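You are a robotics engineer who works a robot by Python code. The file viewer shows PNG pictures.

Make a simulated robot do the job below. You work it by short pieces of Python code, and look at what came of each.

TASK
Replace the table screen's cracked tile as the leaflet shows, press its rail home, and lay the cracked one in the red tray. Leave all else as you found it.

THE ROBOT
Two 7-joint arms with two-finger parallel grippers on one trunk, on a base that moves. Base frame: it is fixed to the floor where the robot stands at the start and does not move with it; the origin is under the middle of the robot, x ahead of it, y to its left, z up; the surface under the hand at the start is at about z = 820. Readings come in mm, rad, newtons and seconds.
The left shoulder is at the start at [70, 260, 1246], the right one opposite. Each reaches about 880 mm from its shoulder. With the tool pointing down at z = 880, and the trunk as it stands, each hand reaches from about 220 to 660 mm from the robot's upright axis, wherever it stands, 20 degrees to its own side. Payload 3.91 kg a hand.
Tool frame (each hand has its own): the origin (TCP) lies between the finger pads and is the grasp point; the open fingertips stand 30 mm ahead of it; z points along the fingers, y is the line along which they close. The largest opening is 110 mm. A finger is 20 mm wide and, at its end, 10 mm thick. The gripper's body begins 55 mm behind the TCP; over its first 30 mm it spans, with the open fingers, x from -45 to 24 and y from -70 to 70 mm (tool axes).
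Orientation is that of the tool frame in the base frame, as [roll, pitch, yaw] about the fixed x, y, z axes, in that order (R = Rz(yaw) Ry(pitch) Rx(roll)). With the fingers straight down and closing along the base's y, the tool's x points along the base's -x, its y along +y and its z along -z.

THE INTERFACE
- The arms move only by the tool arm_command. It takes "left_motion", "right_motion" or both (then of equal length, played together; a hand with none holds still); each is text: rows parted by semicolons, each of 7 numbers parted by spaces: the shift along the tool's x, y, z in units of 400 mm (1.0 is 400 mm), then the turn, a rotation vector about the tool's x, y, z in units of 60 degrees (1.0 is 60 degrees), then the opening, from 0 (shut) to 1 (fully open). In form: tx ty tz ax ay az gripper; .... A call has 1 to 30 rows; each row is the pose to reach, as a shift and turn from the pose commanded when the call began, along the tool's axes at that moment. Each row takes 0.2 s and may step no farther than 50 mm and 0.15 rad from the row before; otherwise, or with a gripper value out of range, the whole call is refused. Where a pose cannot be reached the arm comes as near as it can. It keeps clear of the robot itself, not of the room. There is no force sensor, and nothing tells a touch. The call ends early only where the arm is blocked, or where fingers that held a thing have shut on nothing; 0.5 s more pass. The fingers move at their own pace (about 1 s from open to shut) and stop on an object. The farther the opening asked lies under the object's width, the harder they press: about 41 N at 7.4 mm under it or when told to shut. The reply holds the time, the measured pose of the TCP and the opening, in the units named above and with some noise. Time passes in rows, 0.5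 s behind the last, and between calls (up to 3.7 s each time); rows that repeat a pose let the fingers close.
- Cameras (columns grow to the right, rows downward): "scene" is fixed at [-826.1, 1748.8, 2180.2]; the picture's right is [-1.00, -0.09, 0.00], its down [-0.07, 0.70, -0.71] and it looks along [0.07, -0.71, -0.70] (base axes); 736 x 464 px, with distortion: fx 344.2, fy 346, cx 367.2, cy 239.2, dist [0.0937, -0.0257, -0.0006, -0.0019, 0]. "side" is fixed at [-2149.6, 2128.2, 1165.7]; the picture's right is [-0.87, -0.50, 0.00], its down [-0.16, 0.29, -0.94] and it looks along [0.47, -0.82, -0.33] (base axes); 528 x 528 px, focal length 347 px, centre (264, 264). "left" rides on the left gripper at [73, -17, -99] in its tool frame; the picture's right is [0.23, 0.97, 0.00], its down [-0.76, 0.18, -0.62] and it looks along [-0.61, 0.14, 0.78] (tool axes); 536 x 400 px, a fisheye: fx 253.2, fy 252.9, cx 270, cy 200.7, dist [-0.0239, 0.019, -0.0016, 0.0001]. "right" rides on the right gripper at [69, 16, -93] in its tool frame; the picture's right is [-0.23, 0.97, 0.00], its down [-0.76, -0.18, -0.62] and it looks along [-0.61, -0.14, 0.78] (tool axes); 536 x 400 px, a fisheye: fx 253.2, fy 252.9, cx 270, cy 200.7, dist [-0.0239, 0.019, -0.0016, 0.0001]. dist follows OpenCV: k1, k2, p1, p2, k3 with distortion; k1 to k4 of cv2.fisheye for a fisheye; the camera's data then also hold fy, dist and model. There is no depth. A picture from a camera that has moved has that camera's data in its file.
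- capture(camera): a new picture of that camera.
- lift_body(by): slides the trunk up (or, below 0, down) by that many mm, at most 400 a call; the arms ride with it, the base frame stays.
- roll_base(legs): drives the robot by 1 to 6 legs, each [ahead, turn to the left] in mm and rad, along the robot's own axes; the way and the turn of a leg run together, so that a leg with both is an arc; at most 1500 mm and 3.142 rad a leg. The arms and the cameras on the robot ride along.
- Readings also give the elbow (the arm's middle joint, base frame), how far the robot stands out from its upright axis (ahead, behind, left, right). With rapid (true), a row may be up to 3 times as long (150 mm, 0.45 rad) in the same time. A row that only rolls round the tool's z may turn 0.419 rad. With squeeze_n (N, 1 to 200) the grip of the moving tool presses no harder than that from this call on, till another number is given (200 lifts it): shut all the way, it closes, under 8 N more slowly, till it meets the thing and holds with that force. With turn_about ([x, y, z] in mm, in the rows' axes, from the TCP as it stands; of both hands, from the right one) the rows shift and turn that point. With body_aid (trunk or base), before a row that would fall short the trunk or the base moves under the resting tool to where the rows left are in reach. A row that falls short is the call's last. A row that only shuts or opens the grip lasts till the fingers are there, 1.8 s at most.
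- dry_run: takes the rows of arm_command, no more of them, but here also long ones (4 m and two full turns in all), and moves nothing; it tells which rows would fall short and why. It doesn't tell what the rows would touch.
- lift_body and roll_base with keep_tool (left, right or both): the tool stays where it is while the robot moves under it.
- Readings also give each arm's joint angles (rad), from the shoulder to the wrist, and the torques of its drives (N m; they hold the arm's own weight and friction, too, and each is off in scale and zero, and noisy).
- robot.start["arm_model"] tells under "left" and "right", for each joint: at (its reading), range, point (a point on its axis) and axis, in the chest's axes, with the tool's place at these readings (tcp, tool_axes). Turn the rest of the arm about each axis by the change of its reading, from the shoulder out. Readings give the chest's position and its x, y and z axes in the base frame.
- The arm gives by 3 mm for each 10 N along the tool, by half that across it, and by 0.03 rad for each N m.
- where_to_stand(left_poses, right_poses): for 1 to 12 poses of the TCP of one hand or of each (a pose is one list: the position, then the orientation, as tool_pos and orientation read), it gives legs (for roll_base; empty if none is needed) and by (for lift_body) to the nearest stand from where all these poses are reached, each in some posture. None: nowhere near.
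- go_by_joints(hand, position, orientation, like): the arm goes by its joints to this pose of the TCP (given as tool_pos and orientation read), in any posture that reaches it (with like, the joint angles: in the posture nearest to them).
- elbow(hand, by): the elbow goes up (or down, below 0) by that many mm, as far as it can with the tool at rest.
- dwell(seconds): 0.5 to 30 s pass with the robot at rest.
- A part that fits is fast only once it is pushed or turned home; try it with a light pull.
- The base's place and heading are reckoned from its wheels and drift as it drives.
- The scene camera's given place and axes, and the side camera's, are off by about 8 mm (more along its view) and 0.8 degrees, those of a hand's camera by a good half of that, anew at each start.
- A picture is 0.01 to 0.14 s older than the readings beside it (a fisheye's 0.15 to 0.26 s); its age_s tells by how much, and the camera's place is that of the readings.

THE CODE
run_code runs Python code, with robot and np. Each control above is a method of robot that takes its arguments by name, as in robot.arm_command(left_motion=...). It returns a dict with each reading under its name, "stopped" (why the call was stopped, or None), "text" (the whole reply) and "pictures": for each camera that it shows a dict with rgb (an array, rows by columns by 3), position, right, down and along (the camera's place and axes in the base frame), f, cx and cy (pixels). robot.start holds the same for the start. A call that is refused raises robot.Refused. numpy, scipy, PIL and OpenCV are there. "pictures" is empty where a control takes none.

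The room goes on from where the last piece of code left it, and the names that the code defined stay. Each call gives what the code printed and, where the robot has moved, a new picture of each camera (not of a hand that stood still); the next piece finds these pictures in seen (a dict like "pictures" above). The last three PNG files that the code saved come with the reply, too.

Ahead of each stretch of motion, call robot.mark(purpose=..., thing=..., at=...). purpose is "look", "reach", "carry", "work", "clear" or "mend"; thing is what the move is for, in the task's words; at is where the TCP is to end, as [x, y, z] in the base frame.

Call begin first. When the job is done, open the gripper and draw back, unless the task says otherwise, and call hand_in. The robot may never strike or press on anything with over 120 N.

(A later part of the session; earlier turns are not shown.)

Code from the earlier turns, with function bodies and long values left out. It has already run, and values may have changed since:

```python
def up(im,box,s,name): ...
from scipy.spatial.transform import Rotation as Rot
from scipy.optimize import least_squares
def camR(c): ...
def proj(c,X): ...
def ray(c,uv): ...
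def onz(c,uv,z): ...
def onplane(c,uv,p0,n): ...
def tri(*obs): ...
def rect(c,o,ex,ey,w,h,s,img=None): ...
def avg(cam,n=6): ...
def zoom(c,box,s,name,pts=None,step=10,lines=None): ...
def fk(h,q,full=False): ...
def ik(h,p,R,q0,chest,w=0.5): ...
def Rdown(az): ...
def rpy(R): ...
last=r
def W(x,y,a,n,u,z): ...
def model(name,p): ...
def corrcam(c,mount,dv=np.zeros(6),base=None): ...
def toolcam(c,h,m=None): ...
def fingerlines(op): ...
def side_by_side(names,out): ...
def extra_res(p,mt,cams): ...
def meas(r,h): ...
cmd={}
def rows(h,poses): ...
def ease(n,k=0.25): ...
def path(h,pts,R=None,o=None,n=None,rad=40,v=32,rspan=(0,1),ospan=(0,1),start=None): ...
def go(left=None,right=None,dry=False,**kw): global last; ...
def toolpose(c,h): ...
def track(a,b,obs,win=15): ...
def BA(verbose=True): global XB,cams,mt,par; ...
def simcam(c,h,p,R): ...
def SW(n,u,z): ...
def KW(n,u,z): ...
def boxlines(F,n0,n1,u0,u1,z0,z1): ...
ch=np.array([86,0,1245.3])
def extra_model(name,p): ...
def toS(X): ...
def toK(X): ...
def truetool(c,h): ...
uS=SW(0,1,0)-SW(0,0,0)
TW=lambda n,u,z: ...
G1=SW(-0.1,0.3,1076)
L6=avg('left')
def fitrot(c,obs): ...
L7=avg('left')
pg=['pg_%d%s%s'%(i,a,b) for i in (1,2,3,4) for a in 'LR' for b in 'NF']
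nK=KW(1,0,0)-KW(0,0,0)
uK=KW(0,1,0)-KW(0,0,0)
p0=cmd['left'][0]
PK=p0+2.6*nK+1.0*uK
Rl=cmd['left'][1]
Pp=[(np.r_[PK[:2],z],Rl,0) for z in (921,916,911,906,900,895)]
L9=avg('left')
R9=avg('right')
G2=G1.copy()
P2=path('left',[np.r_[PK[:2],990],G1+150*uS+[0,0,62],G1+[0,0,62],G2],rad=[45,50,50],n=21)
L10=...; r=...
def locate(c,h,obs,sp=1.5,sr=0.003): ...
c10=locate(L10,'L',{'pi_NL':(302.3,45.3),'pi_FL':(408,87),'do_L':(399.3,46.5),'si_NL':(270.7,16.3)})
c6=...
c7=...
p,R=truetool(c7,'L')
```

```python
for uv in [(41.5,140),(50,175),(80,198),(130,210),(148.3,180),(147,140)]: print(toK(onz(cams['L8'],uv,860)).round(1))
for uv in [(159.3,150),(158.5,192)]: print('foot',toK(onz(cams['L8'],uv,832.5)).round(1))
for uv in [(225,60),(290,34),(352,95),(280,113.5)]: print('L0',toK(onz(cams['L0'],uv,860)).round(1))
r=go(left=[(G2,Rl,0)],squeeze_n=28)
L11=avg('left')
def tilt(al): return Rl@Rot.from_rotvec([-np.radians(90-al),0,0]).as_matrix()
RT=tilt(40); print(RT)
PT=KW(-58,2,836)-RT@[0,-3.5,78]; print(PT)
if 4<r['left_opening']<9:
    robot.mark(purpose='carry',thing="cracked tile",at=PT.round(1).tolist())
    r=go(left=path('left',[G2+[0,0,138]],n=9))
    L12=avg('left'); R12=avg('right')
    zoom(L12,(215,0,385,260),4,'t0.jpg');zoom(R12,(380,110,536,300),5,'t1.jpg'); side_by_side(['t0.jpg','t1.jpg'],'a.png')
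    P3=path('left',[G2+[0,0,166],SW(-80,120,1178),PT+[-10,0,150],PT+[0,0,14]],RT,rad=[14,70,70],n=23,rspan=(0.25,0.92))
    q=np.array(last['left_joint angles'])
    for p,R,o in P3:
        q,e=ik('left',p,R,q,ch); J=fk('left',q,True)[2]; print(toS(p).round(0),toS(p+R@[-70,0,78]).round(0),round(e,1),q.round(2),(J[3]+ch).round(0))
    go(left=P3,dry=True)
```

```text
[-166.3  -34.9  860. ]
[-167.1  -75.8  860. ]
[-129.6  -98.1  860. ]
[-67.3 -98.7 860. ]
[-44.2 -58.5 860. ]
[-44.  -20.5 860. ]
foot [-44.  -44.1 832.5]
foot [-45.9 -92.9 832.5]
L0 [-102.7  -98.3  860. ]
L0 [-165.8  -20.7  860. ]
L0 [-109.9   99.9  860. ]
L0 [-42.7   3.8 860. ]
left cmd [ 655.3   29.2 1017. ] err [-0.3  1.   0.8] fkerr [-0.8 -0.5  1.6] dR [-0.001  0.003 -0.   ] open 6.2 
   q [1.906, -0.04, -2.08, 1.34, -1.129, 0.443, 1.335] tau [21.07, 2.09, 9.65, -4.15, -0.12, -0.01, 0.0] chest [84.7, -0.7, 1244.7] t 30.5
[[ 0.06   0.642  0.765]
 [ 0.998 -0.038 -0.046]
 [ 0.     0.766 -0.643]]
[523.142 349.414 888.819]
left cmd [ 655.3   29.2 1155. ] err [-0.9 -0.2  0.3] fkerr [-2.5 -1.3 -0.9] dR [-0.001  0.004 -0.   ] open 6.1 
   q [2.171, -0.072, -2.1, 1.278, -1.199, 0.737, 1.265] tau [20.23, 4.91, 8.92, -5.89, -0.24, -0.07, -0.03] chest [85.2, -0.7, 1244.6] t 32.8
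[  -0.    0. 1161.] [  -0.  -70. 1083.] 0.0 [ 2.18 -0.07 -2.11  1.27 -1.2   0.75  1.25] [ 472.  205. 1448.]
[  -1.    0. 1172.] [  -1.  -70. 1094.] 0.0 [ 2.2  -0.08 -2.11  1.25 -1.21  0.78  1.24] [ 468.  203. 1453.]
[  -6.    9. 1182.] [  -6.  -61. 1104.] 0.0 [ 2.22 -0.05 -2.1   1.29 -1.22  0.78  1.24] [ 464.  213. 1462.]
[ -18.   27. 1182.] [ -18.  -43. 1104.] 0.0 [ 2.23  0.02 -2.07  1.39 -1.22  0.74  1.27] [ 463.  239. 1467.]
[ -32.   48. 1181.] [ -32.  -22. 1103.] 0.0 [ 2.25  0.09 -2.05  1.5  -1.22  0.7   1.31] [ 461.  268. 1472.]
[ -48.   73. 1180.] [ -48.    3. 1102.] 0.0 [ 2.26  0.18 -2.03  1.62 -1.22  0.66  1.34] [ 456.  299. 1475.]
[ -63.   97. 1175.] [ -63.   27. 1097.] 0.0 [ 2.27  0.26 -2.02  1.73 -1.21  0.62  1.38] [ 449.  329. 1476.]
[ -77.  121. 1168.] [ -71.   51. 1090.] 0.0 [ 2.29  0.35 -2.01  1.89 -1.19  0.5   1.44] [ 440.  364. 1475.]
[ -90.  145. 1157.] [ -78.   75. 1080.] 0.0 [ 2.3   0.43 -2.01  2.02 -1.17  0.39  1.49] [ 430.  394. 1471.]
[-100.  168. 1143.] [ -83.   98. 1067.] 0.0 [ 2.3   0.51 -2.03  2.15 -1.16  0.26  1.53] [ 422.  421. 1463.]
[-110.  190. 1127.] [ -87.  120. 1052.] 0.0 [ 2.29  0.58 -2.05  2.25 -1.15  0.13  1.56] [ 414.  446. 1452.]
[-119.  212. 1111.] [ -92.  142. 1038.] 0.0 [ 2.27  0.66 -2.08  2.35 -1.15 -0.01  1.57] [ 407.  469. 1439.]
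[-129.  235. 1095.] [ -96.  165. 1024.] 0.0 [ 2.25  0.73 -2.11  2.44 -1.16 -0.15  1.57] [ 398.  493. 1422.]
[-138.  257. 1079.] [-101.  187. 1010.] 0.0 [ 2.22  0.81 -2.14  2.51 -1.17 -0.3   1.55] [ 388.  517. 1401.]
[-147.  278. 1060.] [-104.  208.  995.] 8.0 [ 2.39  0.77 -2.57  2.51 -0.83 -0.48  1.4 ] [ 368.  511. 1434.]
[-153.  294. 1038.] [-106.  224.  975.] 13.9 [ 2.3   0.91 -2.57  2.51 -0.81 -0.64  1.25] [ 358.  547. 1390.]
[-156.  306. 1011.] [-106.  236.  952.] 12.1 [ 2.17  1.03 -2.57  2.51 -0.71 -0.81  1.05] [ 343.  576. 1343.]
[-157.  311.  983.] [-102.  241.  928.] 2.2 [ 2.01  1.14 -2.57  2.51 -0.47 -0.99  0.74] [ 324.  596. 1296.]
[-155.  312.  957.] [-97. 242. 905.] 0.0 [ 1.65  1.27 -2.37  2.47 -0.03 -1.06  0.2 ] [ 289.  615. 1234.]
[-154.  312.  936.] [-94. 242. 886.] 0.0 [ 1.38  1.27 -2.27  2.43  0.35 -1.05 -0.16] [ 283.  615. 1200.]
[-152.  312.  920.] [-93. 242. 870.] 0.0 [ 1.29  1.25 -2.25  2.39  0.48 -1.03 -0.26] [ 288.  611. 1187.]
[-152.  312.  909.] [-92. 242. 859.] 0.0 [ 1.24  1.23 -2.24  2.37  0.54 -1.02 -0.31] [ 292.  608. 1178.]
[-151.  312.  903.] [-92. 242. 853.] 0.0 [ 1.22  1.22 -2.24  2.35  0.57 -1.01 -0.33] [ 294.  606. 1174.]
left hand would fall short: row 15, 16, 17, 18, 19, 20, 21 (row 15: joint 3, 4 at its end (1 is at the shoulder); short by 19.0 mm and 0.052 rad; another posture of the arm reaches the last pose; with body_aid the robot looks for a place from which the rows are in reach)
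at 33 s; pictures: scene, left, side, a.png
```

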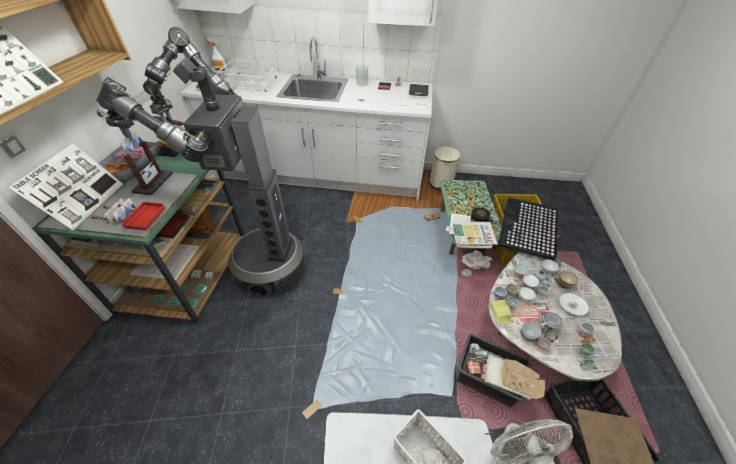

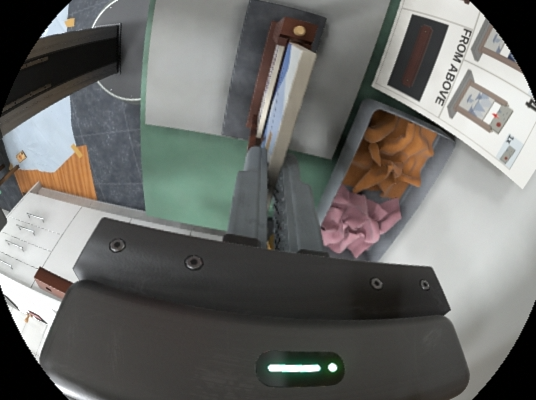

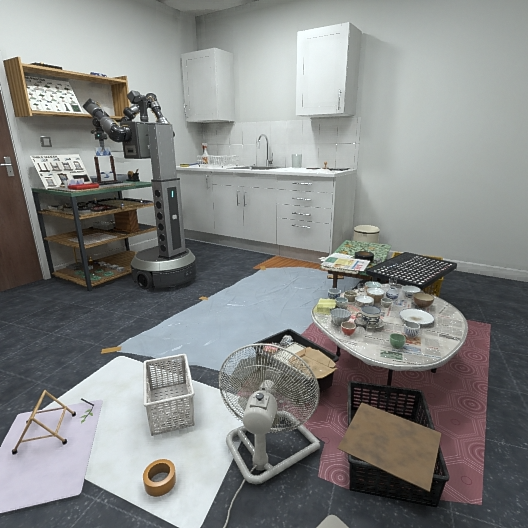

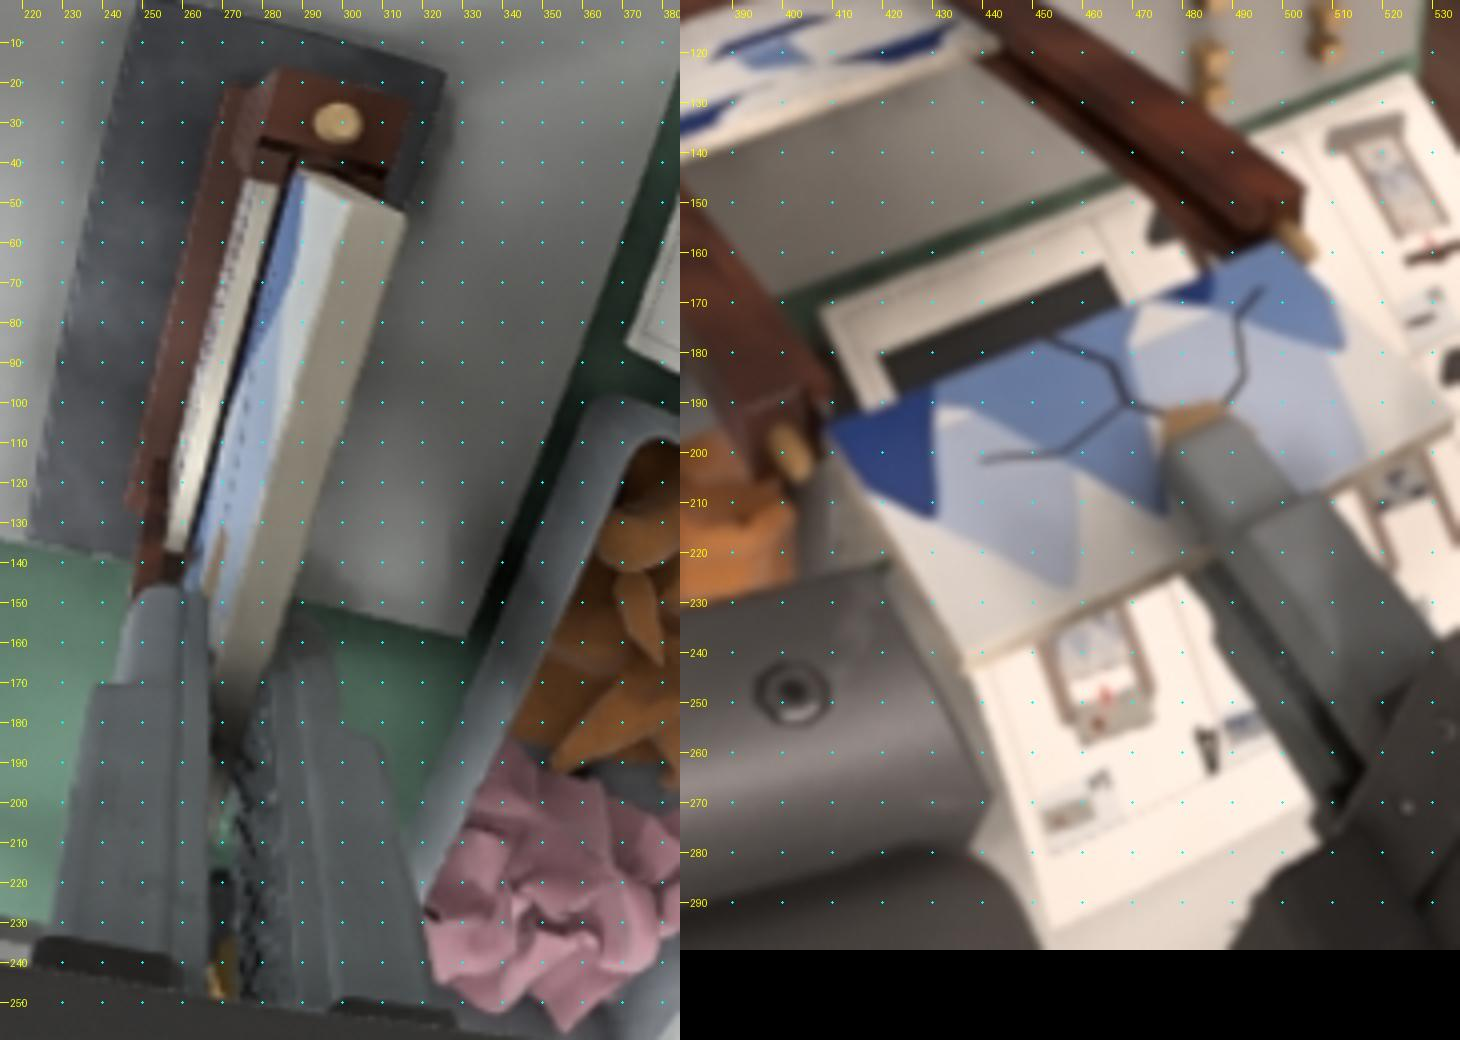

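```python
TIP=np.array([0,-3.5,78.])
def traypath(al,s0,n=26,hov=10):
    e0=cmd['left'][0]+Rl@TIP
    E=path('left',[e0+[0,0,28],SW(-70,120,1100),KW(-66,2,960),KW(-60,2,836+hov)],rad=[14,70,70],n=n,start=(e0,Rl,0))
    out=[]
    for i,(e,_,o) in enumerate(E):
        t=np.clip(((i+1)/n-s0)/(1-s0),0,1); t=0.5*t+0.5*t*t*(3-2*t)
        R=tilt(90-(90-al)*t); out.append((e-R@TIP,R,0))
    return out
for al,s0 in [(40,0.5),(40,0.62),(45,0.5),(45,0.62),(50,0.6)]:
    P3=traypath(al,s0); print(al,s0); go(left=P3,dry=True)
    q=np.array(last['left_joint angles']); Q=[]
    for p,R,o in P3:
        q,e=ik('left',p,R,q,ch); Q.append(q)
    print(np.array(Q)[-10:,3].round(2),q)
```

```text
40 0.5
every row is in reach
[2.21 2.28 2.34 2.38 2.4  2.4  2.39 2.38 2.36 2.35] [ 1.082  1.237 -2.081  2.349  0.539 -1.003 -0.351]
40 0.62
every row is in reach
[2.01 2.09 2.18 2.26 2.32 2.36 2.38 2.37 2.36 2.35] [ 1.103  1.233 -2.109  2.349  0.552 -1.003 -0.352]
45 0.5
every row is in reach
[2.18 2.25 2.31 2.35 2.37 2.38 2.38 2.37 2.36 2.35] [ 1.361  1.23  -2.17   2.349  0.007 -1.02   0.141]
45 0.62
every row is in reach
[2.   2.08 2.16 2.23 2.29 2.33 2.35 2.36 2.35 2.35] [ 1.377  1.226 -2.194  2.349  0.018 -1.02   0.14 ]
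50 0.6
every row is in reach
[2.03 2.09 2.16 2.22 2.27 2.31 2.33 2.34 2.34 2.34] [ 1.588  1.151 -2.265  2.339 -0.394 -0.96   0.562]
at 33 s; pictures: scene, side
```

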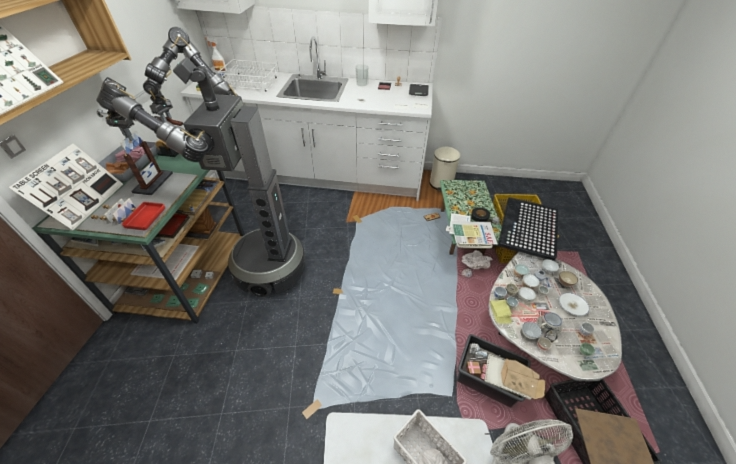

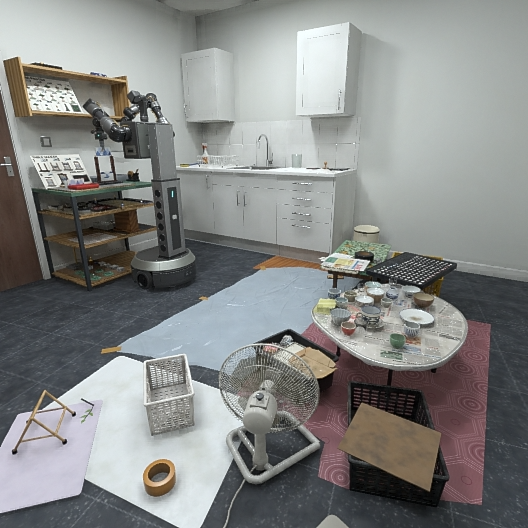

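```python
P3=traypath(45,0.5,n=25,hov=9)
RT=tilt(45); PT=KW(-60,2,836)-RT@TIP
robot.mark(purpose='carry',thing="cracked tile",at=PT.round(1).tolist())
r=go(left=P3)
L13=avg('left'); R13=avg('right'); D13=avg('side'); S13=avg('scene')
c=corrcam(L13,mt['L']); p,R=truetool(c,'L'); print('edge',toK(p+R@TIP))
zoom(c,(100,0,460,260),3.5,'a.png',lines=boxlines(KW,-166,-44,-98,99,835,860),step=20)
up(D13['rgb'],(40,130,150,205),9,'b.png')
```

```text
left cmd [526.  349.2 902.6] err [ 0.7 -0.8  1. ] fkerr [-1.5 -1.4  0.3] dR [ 0.002  0.002 -0.   ] open 6.1 
   q [1.251, 1.246, -2.016, 2.351, -0.07, -1.028, 0.155] tau [9.51, 3.81, 10.4, 2.51, 1.01, -0.17, 0.03] chest [84.8, -0.3, 1244.5] t 39.1
edge [-60.29    2.381 845.662]
at 39 s; pictures: scene, left, side, a.png, b.png
```

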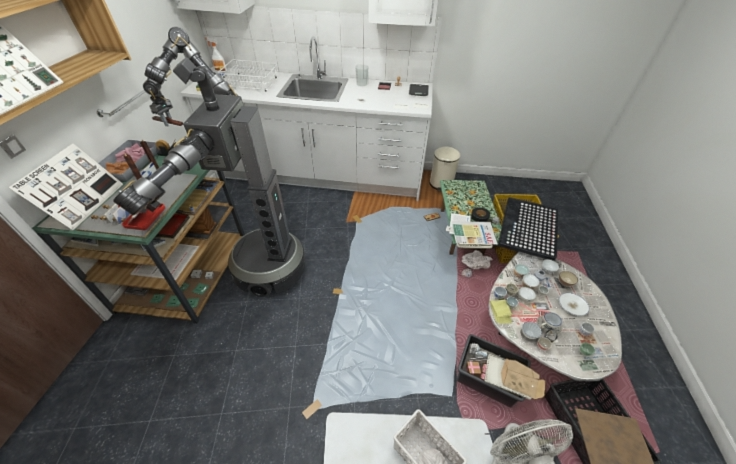

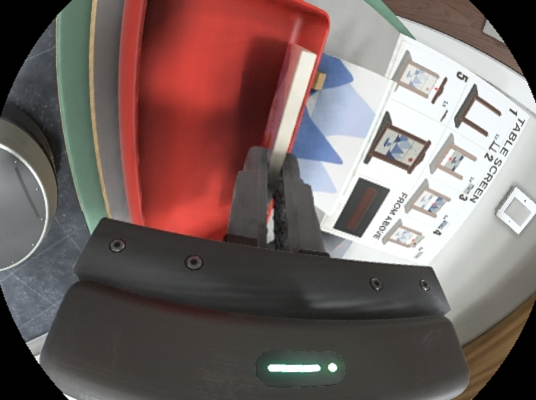

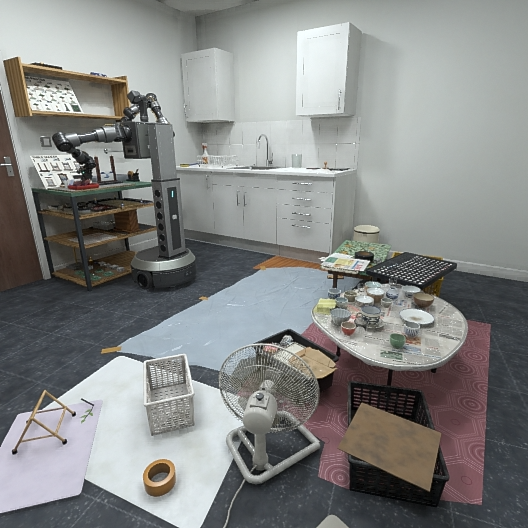

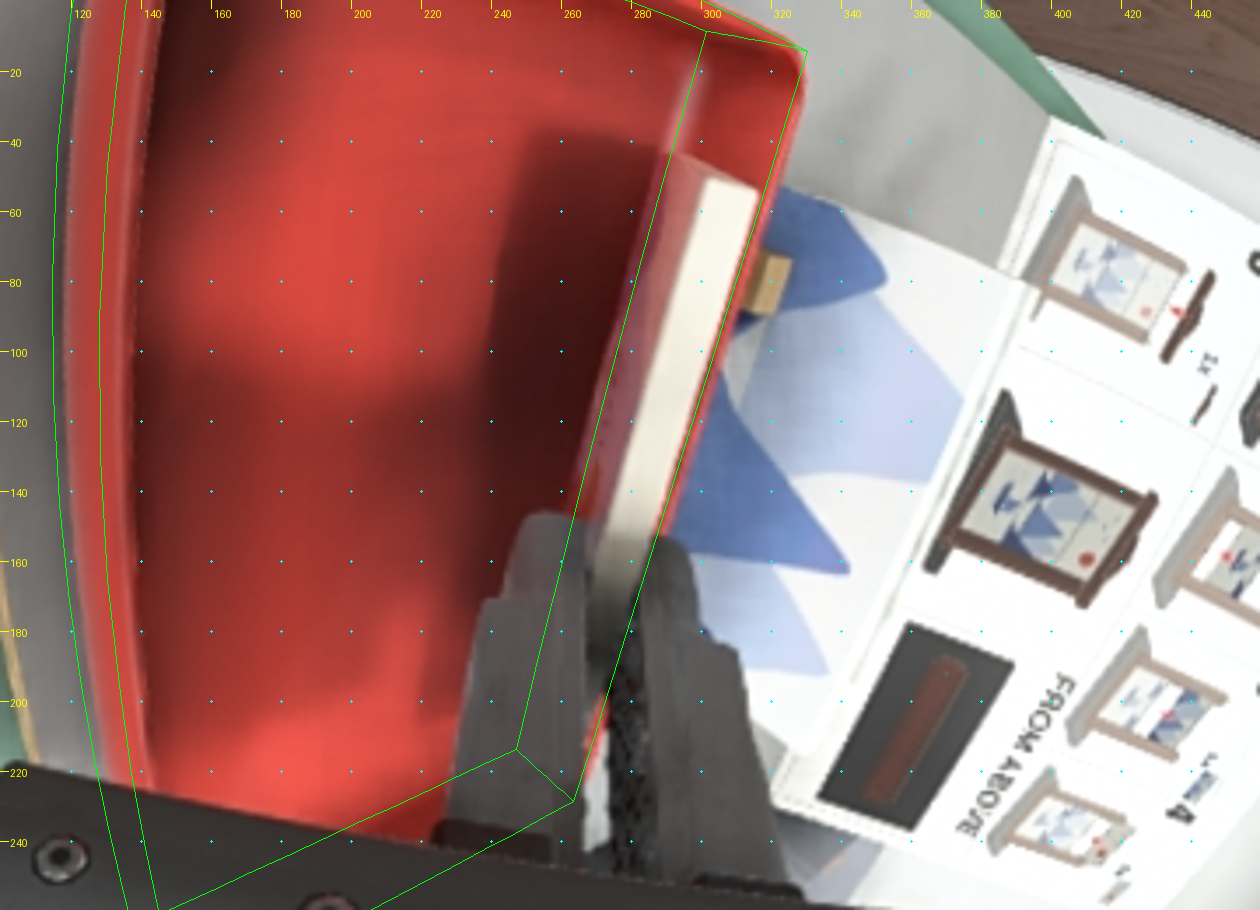

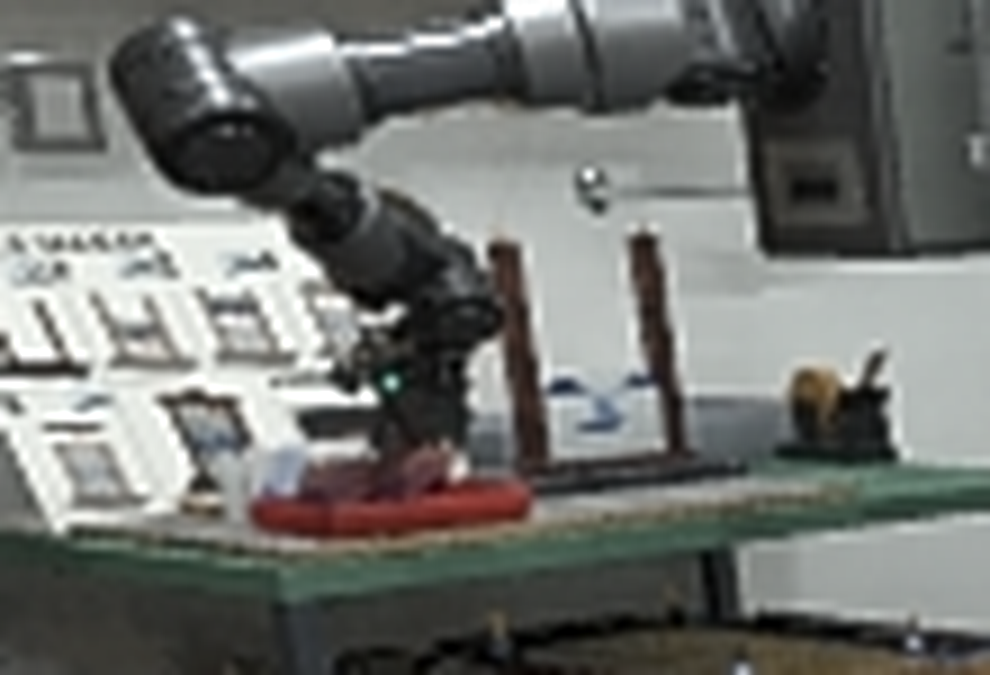

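```python
PT2=PT+2*nK+[0,0,-0.5]
Pp=path('left',[PT2],n=3)+[(PT2,RT,o) for o in (18,34,50,66)]
r=go(left=Pp)
L14=avg('left')
c=corrcam(L14,mt['L'])
zoom(c,(100,0,460,260),3.5,'a.png',step=20)
```

```text
left cmd [528.  349.1 893.1] err [-0.4 -0.7  1.5] fkerr [-1.9 -2.   0.5] dR [0.002 0.003 0.001] open 65.6 
   q [1.216, 1.234, -2.011, 2.327, -0.021, -1.018, 0.115] tau [8.71, 4.29, 10.25, 2.32, 0.99, -0.07, -0.01] chest [84.8, -0.4, 1244.5] t 41.4
at 41 s; pictures: scene, left, side, a.png
```

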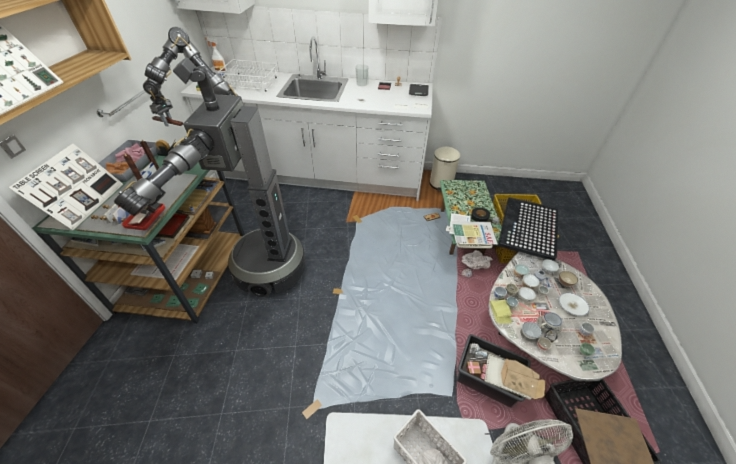

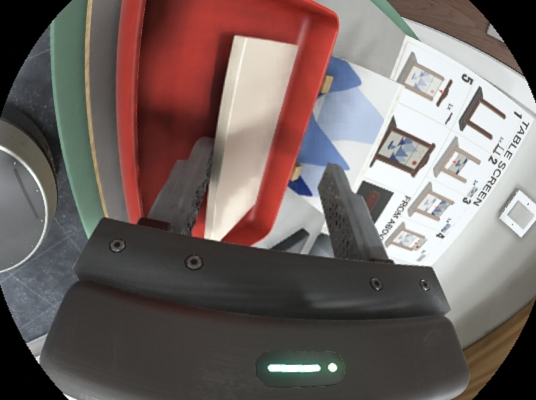

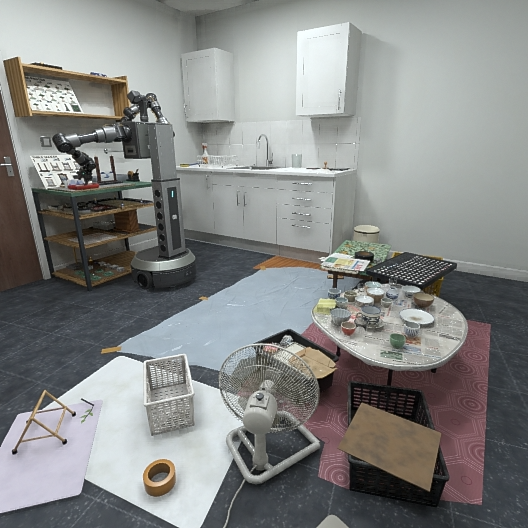

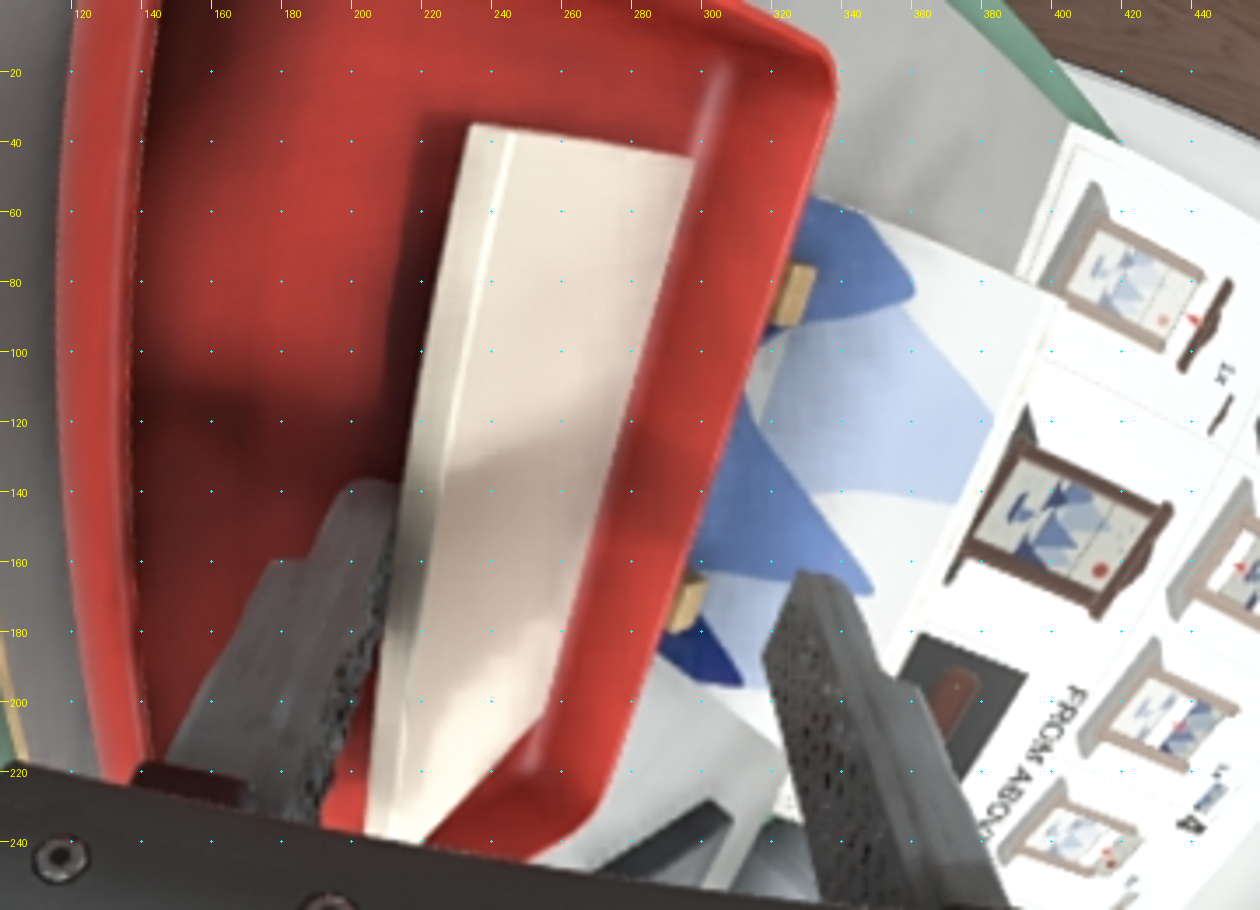

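```python
FT=np.array([0,-33,30.]); f0=PT2+RT@FT; print(toK(f0))
Pp=[]
for t in ease(7):
    R=tilt(45+27*t); f=f0-nK*26*t+[0,0,-3*t]; Pp.append((f-R@FT,R,66))
robot.mark(purpose='clear',thing="cracked tile",at=Pp[-1][0].round(1).tolist())
r=go(left=Pp)
L15=avg('left')
c=corrcam(L15,mt['L'])
zoom(c,(100,0,460,260),3.5,'a.png',step=20)
```

```text
[-112.801    1.973  848.581]
left cmd [522.  349.5 884.3] err [ 0.7 -1.1  1.3] fkerr [-0.3 -1.8  1.6] dR [-0.001  0.003  0.002] open 65.5 
   q [1.639, 0.984, -2.131, 2.204, -0.967, -0.531, 1.03] tau [13.47, -1.34, 10.49, -0.11, -0.02, -0.19, -0.05] chest [84.6, -0.4, 1244.5] t 43.3
at 43 s; pictures: scene, left, side, a.png
```

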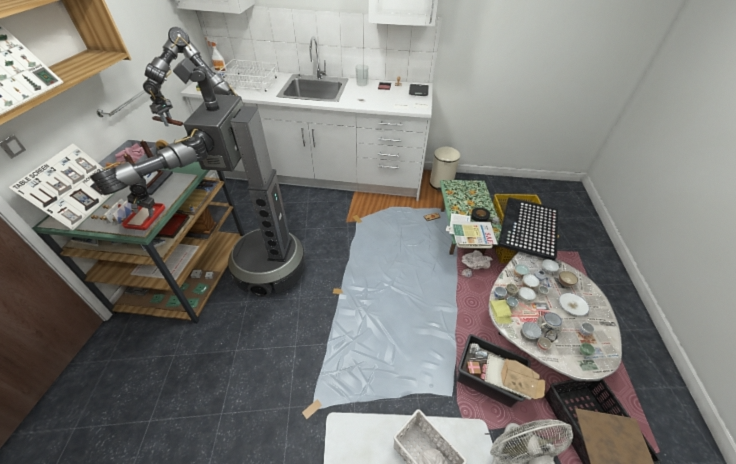

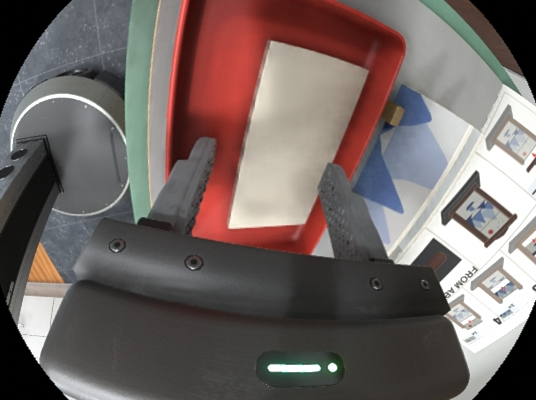

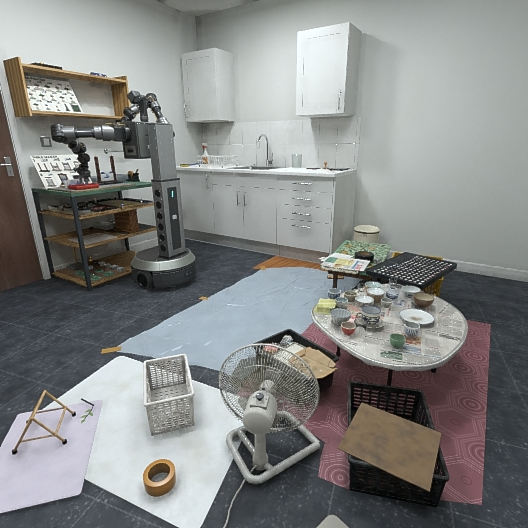

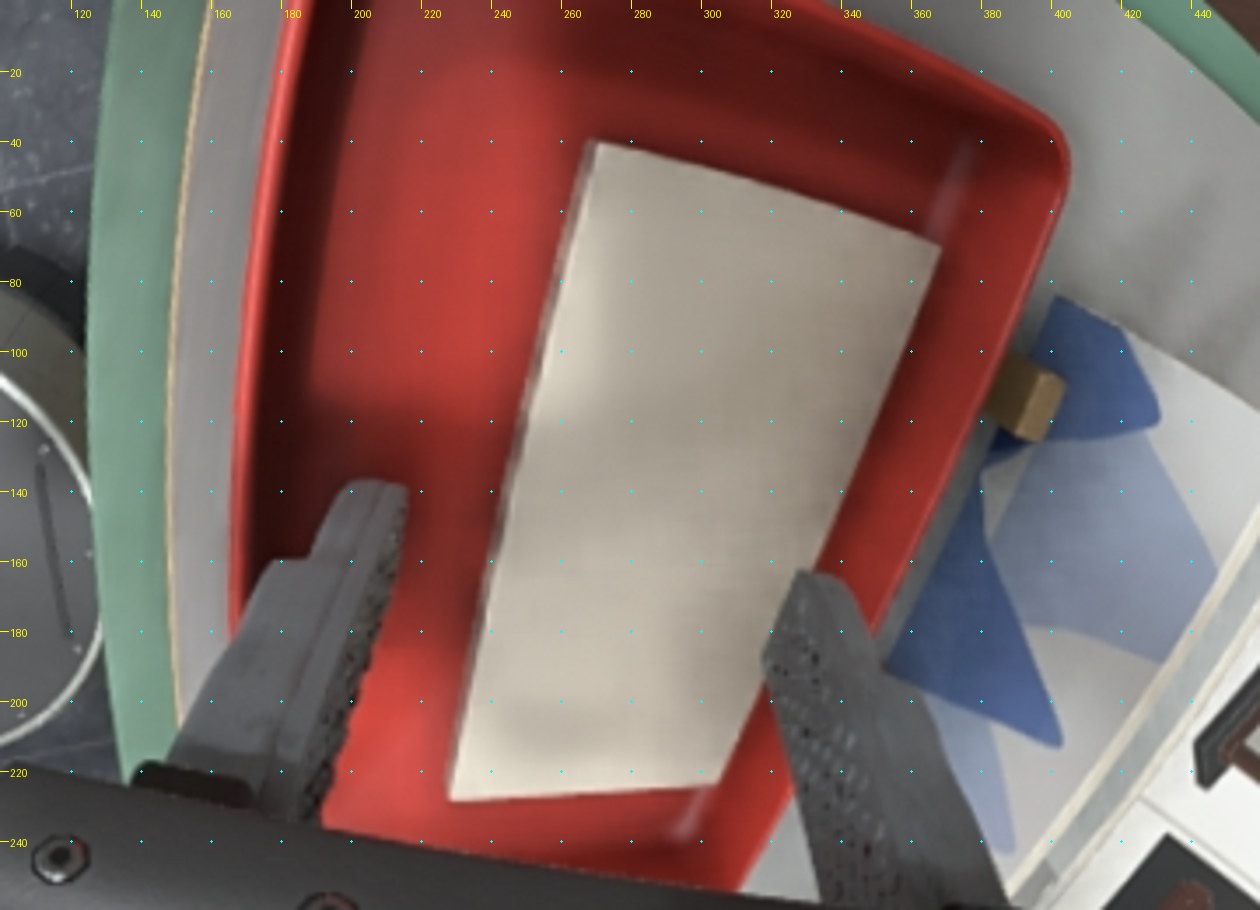

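```python
for uv in [(269.5,39.5),(368.5,69.5),(305,223),(228.5,228.5)]: print(toK(onz(c,uv,842)).round(1))
G3=KW(1.3,1.3,909.5)
robot.mark(purpose='reach',thing="new tile",at=G3.round(1).tolist())
P4=path('left',[KW(-100,2,966),np.r_[G3[:2],966],G3],Rl,26,rad=[40,32],n=12,rspan=(0,0.6),ospan=(0.15,0.6))
print([toK(p[0]).round(0).tolist() for p in P4])
r=go(left=P4)
L16=avg('left'); R16=avg('right')
c=corrcam(L16,mt['L'])
zoom(c,(200,0,470,260),4.5,'a.png',pts=[model(k,par) for k in pg+['nt_NL','nt_FL','nt_NR','nt_FR']])
```

```text
[-118.4   69.8  842. ]
[-49.2  69.7 842. ]
[-49.3 -67.4 842. ]
[-117.8  -68.5  842. ]
[[-115.0, 2.0, 891.0], [-113.0, 2.0, 904.0], [-108.0, 2.0, 925.0], [-101.0, 2.0, 946.0], [-85.0, 2.0, 961.0], [-63.0, 2.0, 966.0], [-41.0, 2.0, 966.0], [-18.0, 1.0, 964.0], [-2.0, 1.0, 950.0], [1.0, 1.0, 930.0], [1.0, 1.0, 916.0], [1.0, 1.0, 910.0]]
left cmd [639.7 341.7 909.5] err [-0.4 -1.2  0.3] fkerr [-2.1 -1.2 -0.1] dR [0.001 0.002 0.001] open 28.1 
   q [1.714, 0.661, -2.114, 1.567, -1.119, 0.113, 0.843] tau [20.43, -0.98, 10.77, -2.13, -0.25, -0.06, 0.05] chest [84.8, -0.5, 1245.0] t 46.3
at 46 s; pictures: scene, left, side, a.png
```

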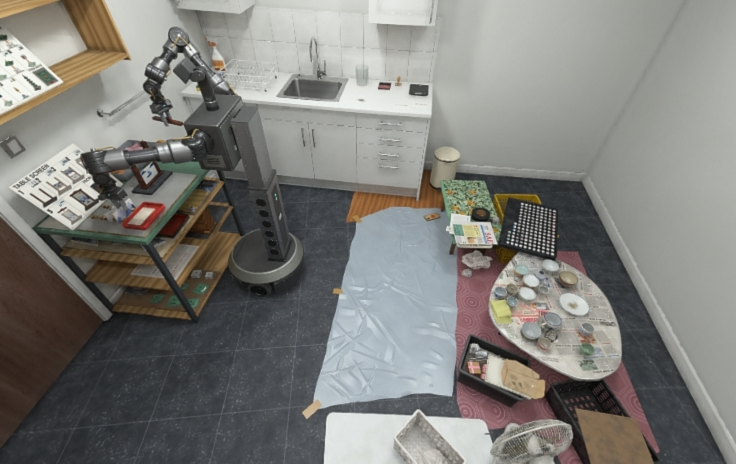

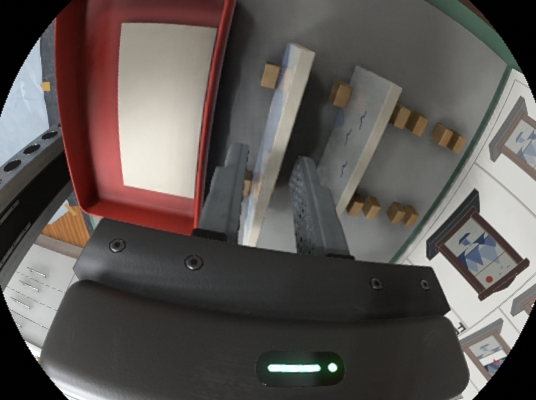

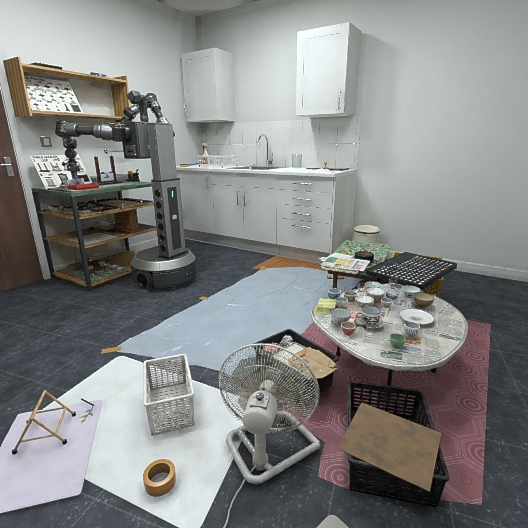

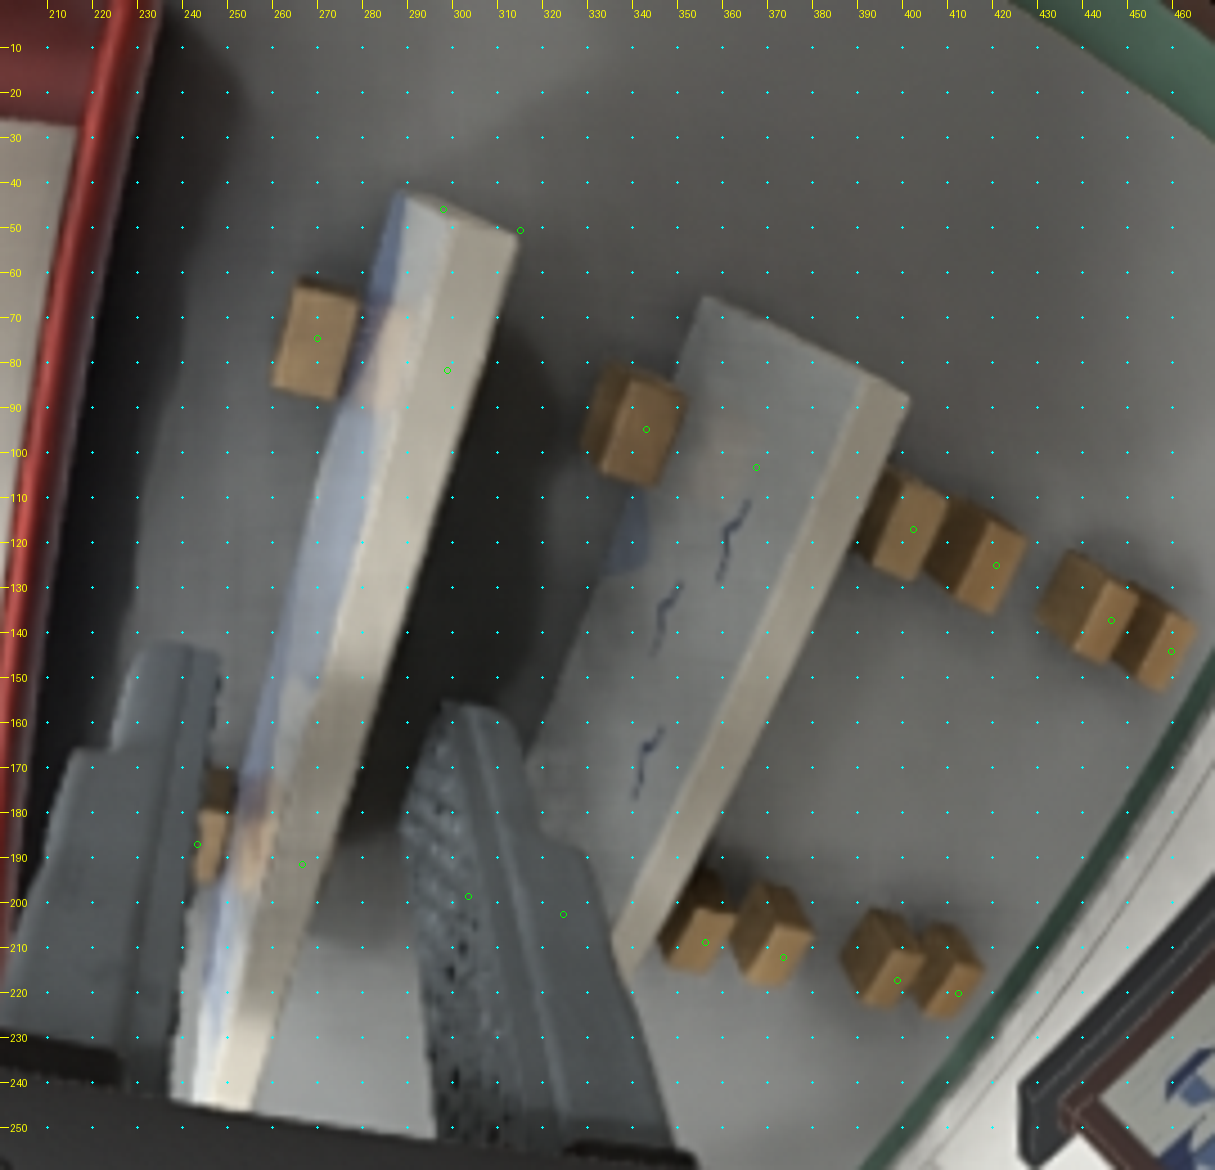

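```python
r=go(left=[(G3,Rl,0)],squeeze_n=28)
H2=G2+[0,0,137]-0.6*uS
if 4<r['left_opening']<9:
    robot.mark(purpose='carry',thing="new tile",at=G2.round(1).tolist())
    P5=path('left',[G3+[0,0,120],SW(-12,185,1183),np.r_[H2[:2],1187],H2],rad=[60,60,16],n=22)
    print([toS(p[0]).round(0).tolist() for p in P5])
    r=go(left=P5)
    L17=avg('left'); R17=avg('right')
    zoom(L12,(245,0,345,80),8,'t0.jpg');zoom(L17,(245,0,345,80),8,'t1.jpg'); side_by_side(['t0.jpg','t1.jpg'],'a.png')
    zoom(R12,(385,135,520,215),6,'t0.jpg');zoom(R17,(385,135,520,215),6,'t1.jpg'); side_by_side(['t0.jpg','t1.jpg'],'b.png')
```

```text
left cmd [639.7 341.7 909.5] err [-0.2 -1.2  0.6] fkerr [-1.7 -1.1  1.2] dR [0.001 0.002 0.001] open 6.4 
   q [1.716, 0.66, -2.114, 1.564, -1.121, 0.117, 0.841] tau [19.6, -1.66, 10.64, -2.85, -0.16, -0.06, -0.05] chest [84.5, -0.6, 1245.0] t 47.4
[[-34.0, 311.0, 916.0], [-34.0, 311.0, 927.0], [-34.0, 311.0, 944.0], [-34.0, 311.0, 966.0], [-34.0, 310.0, 994.0], [-33.0, 303.0, 1022.0], [-31.0, 291.0, 1049.0], [-28.0, 275.0, 1073.0], [-25.0, 257.0, 1096.0], [-21.0, 238.0, 1118.0], [-18.0, 220.0, 1141.0], [-15.0, 198.0, 1161.0], [-12.0, 173.0, 1175.0], [-10.0, 145.0, 1183.0], [-8.0, 115.0, 1185.0], [-6.0, 86.0, 1185.0], [-4.0, 57.0, 1186.0], [-2.0, 30.0, 1186.0], [-1.0, 8.0, 1185.0], [-0.0, -0.0, 1172.0], [-0.0, -0.0, 1160.0], [-0.0, -0.0, 1154.0]]
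left cmd [ 655.3   28.7 1154. ] err [ 0.7 -0.4  1.4] fkerr [-1.1 -0.9  0.4] dR [0.001 0.002 0.001] open 6.3 
   q [2.155, -0.072, -2.072, 1.257, -1.243, 0.717, 1.239] tau [21.1, 4.67, 9.3, -5.53, -0.28, -0.09, 0.04] chest [85.0, -0.9, 1244.6] t 52.9
at 53 s; pictures: scene, left, side, a.png, b.png
```

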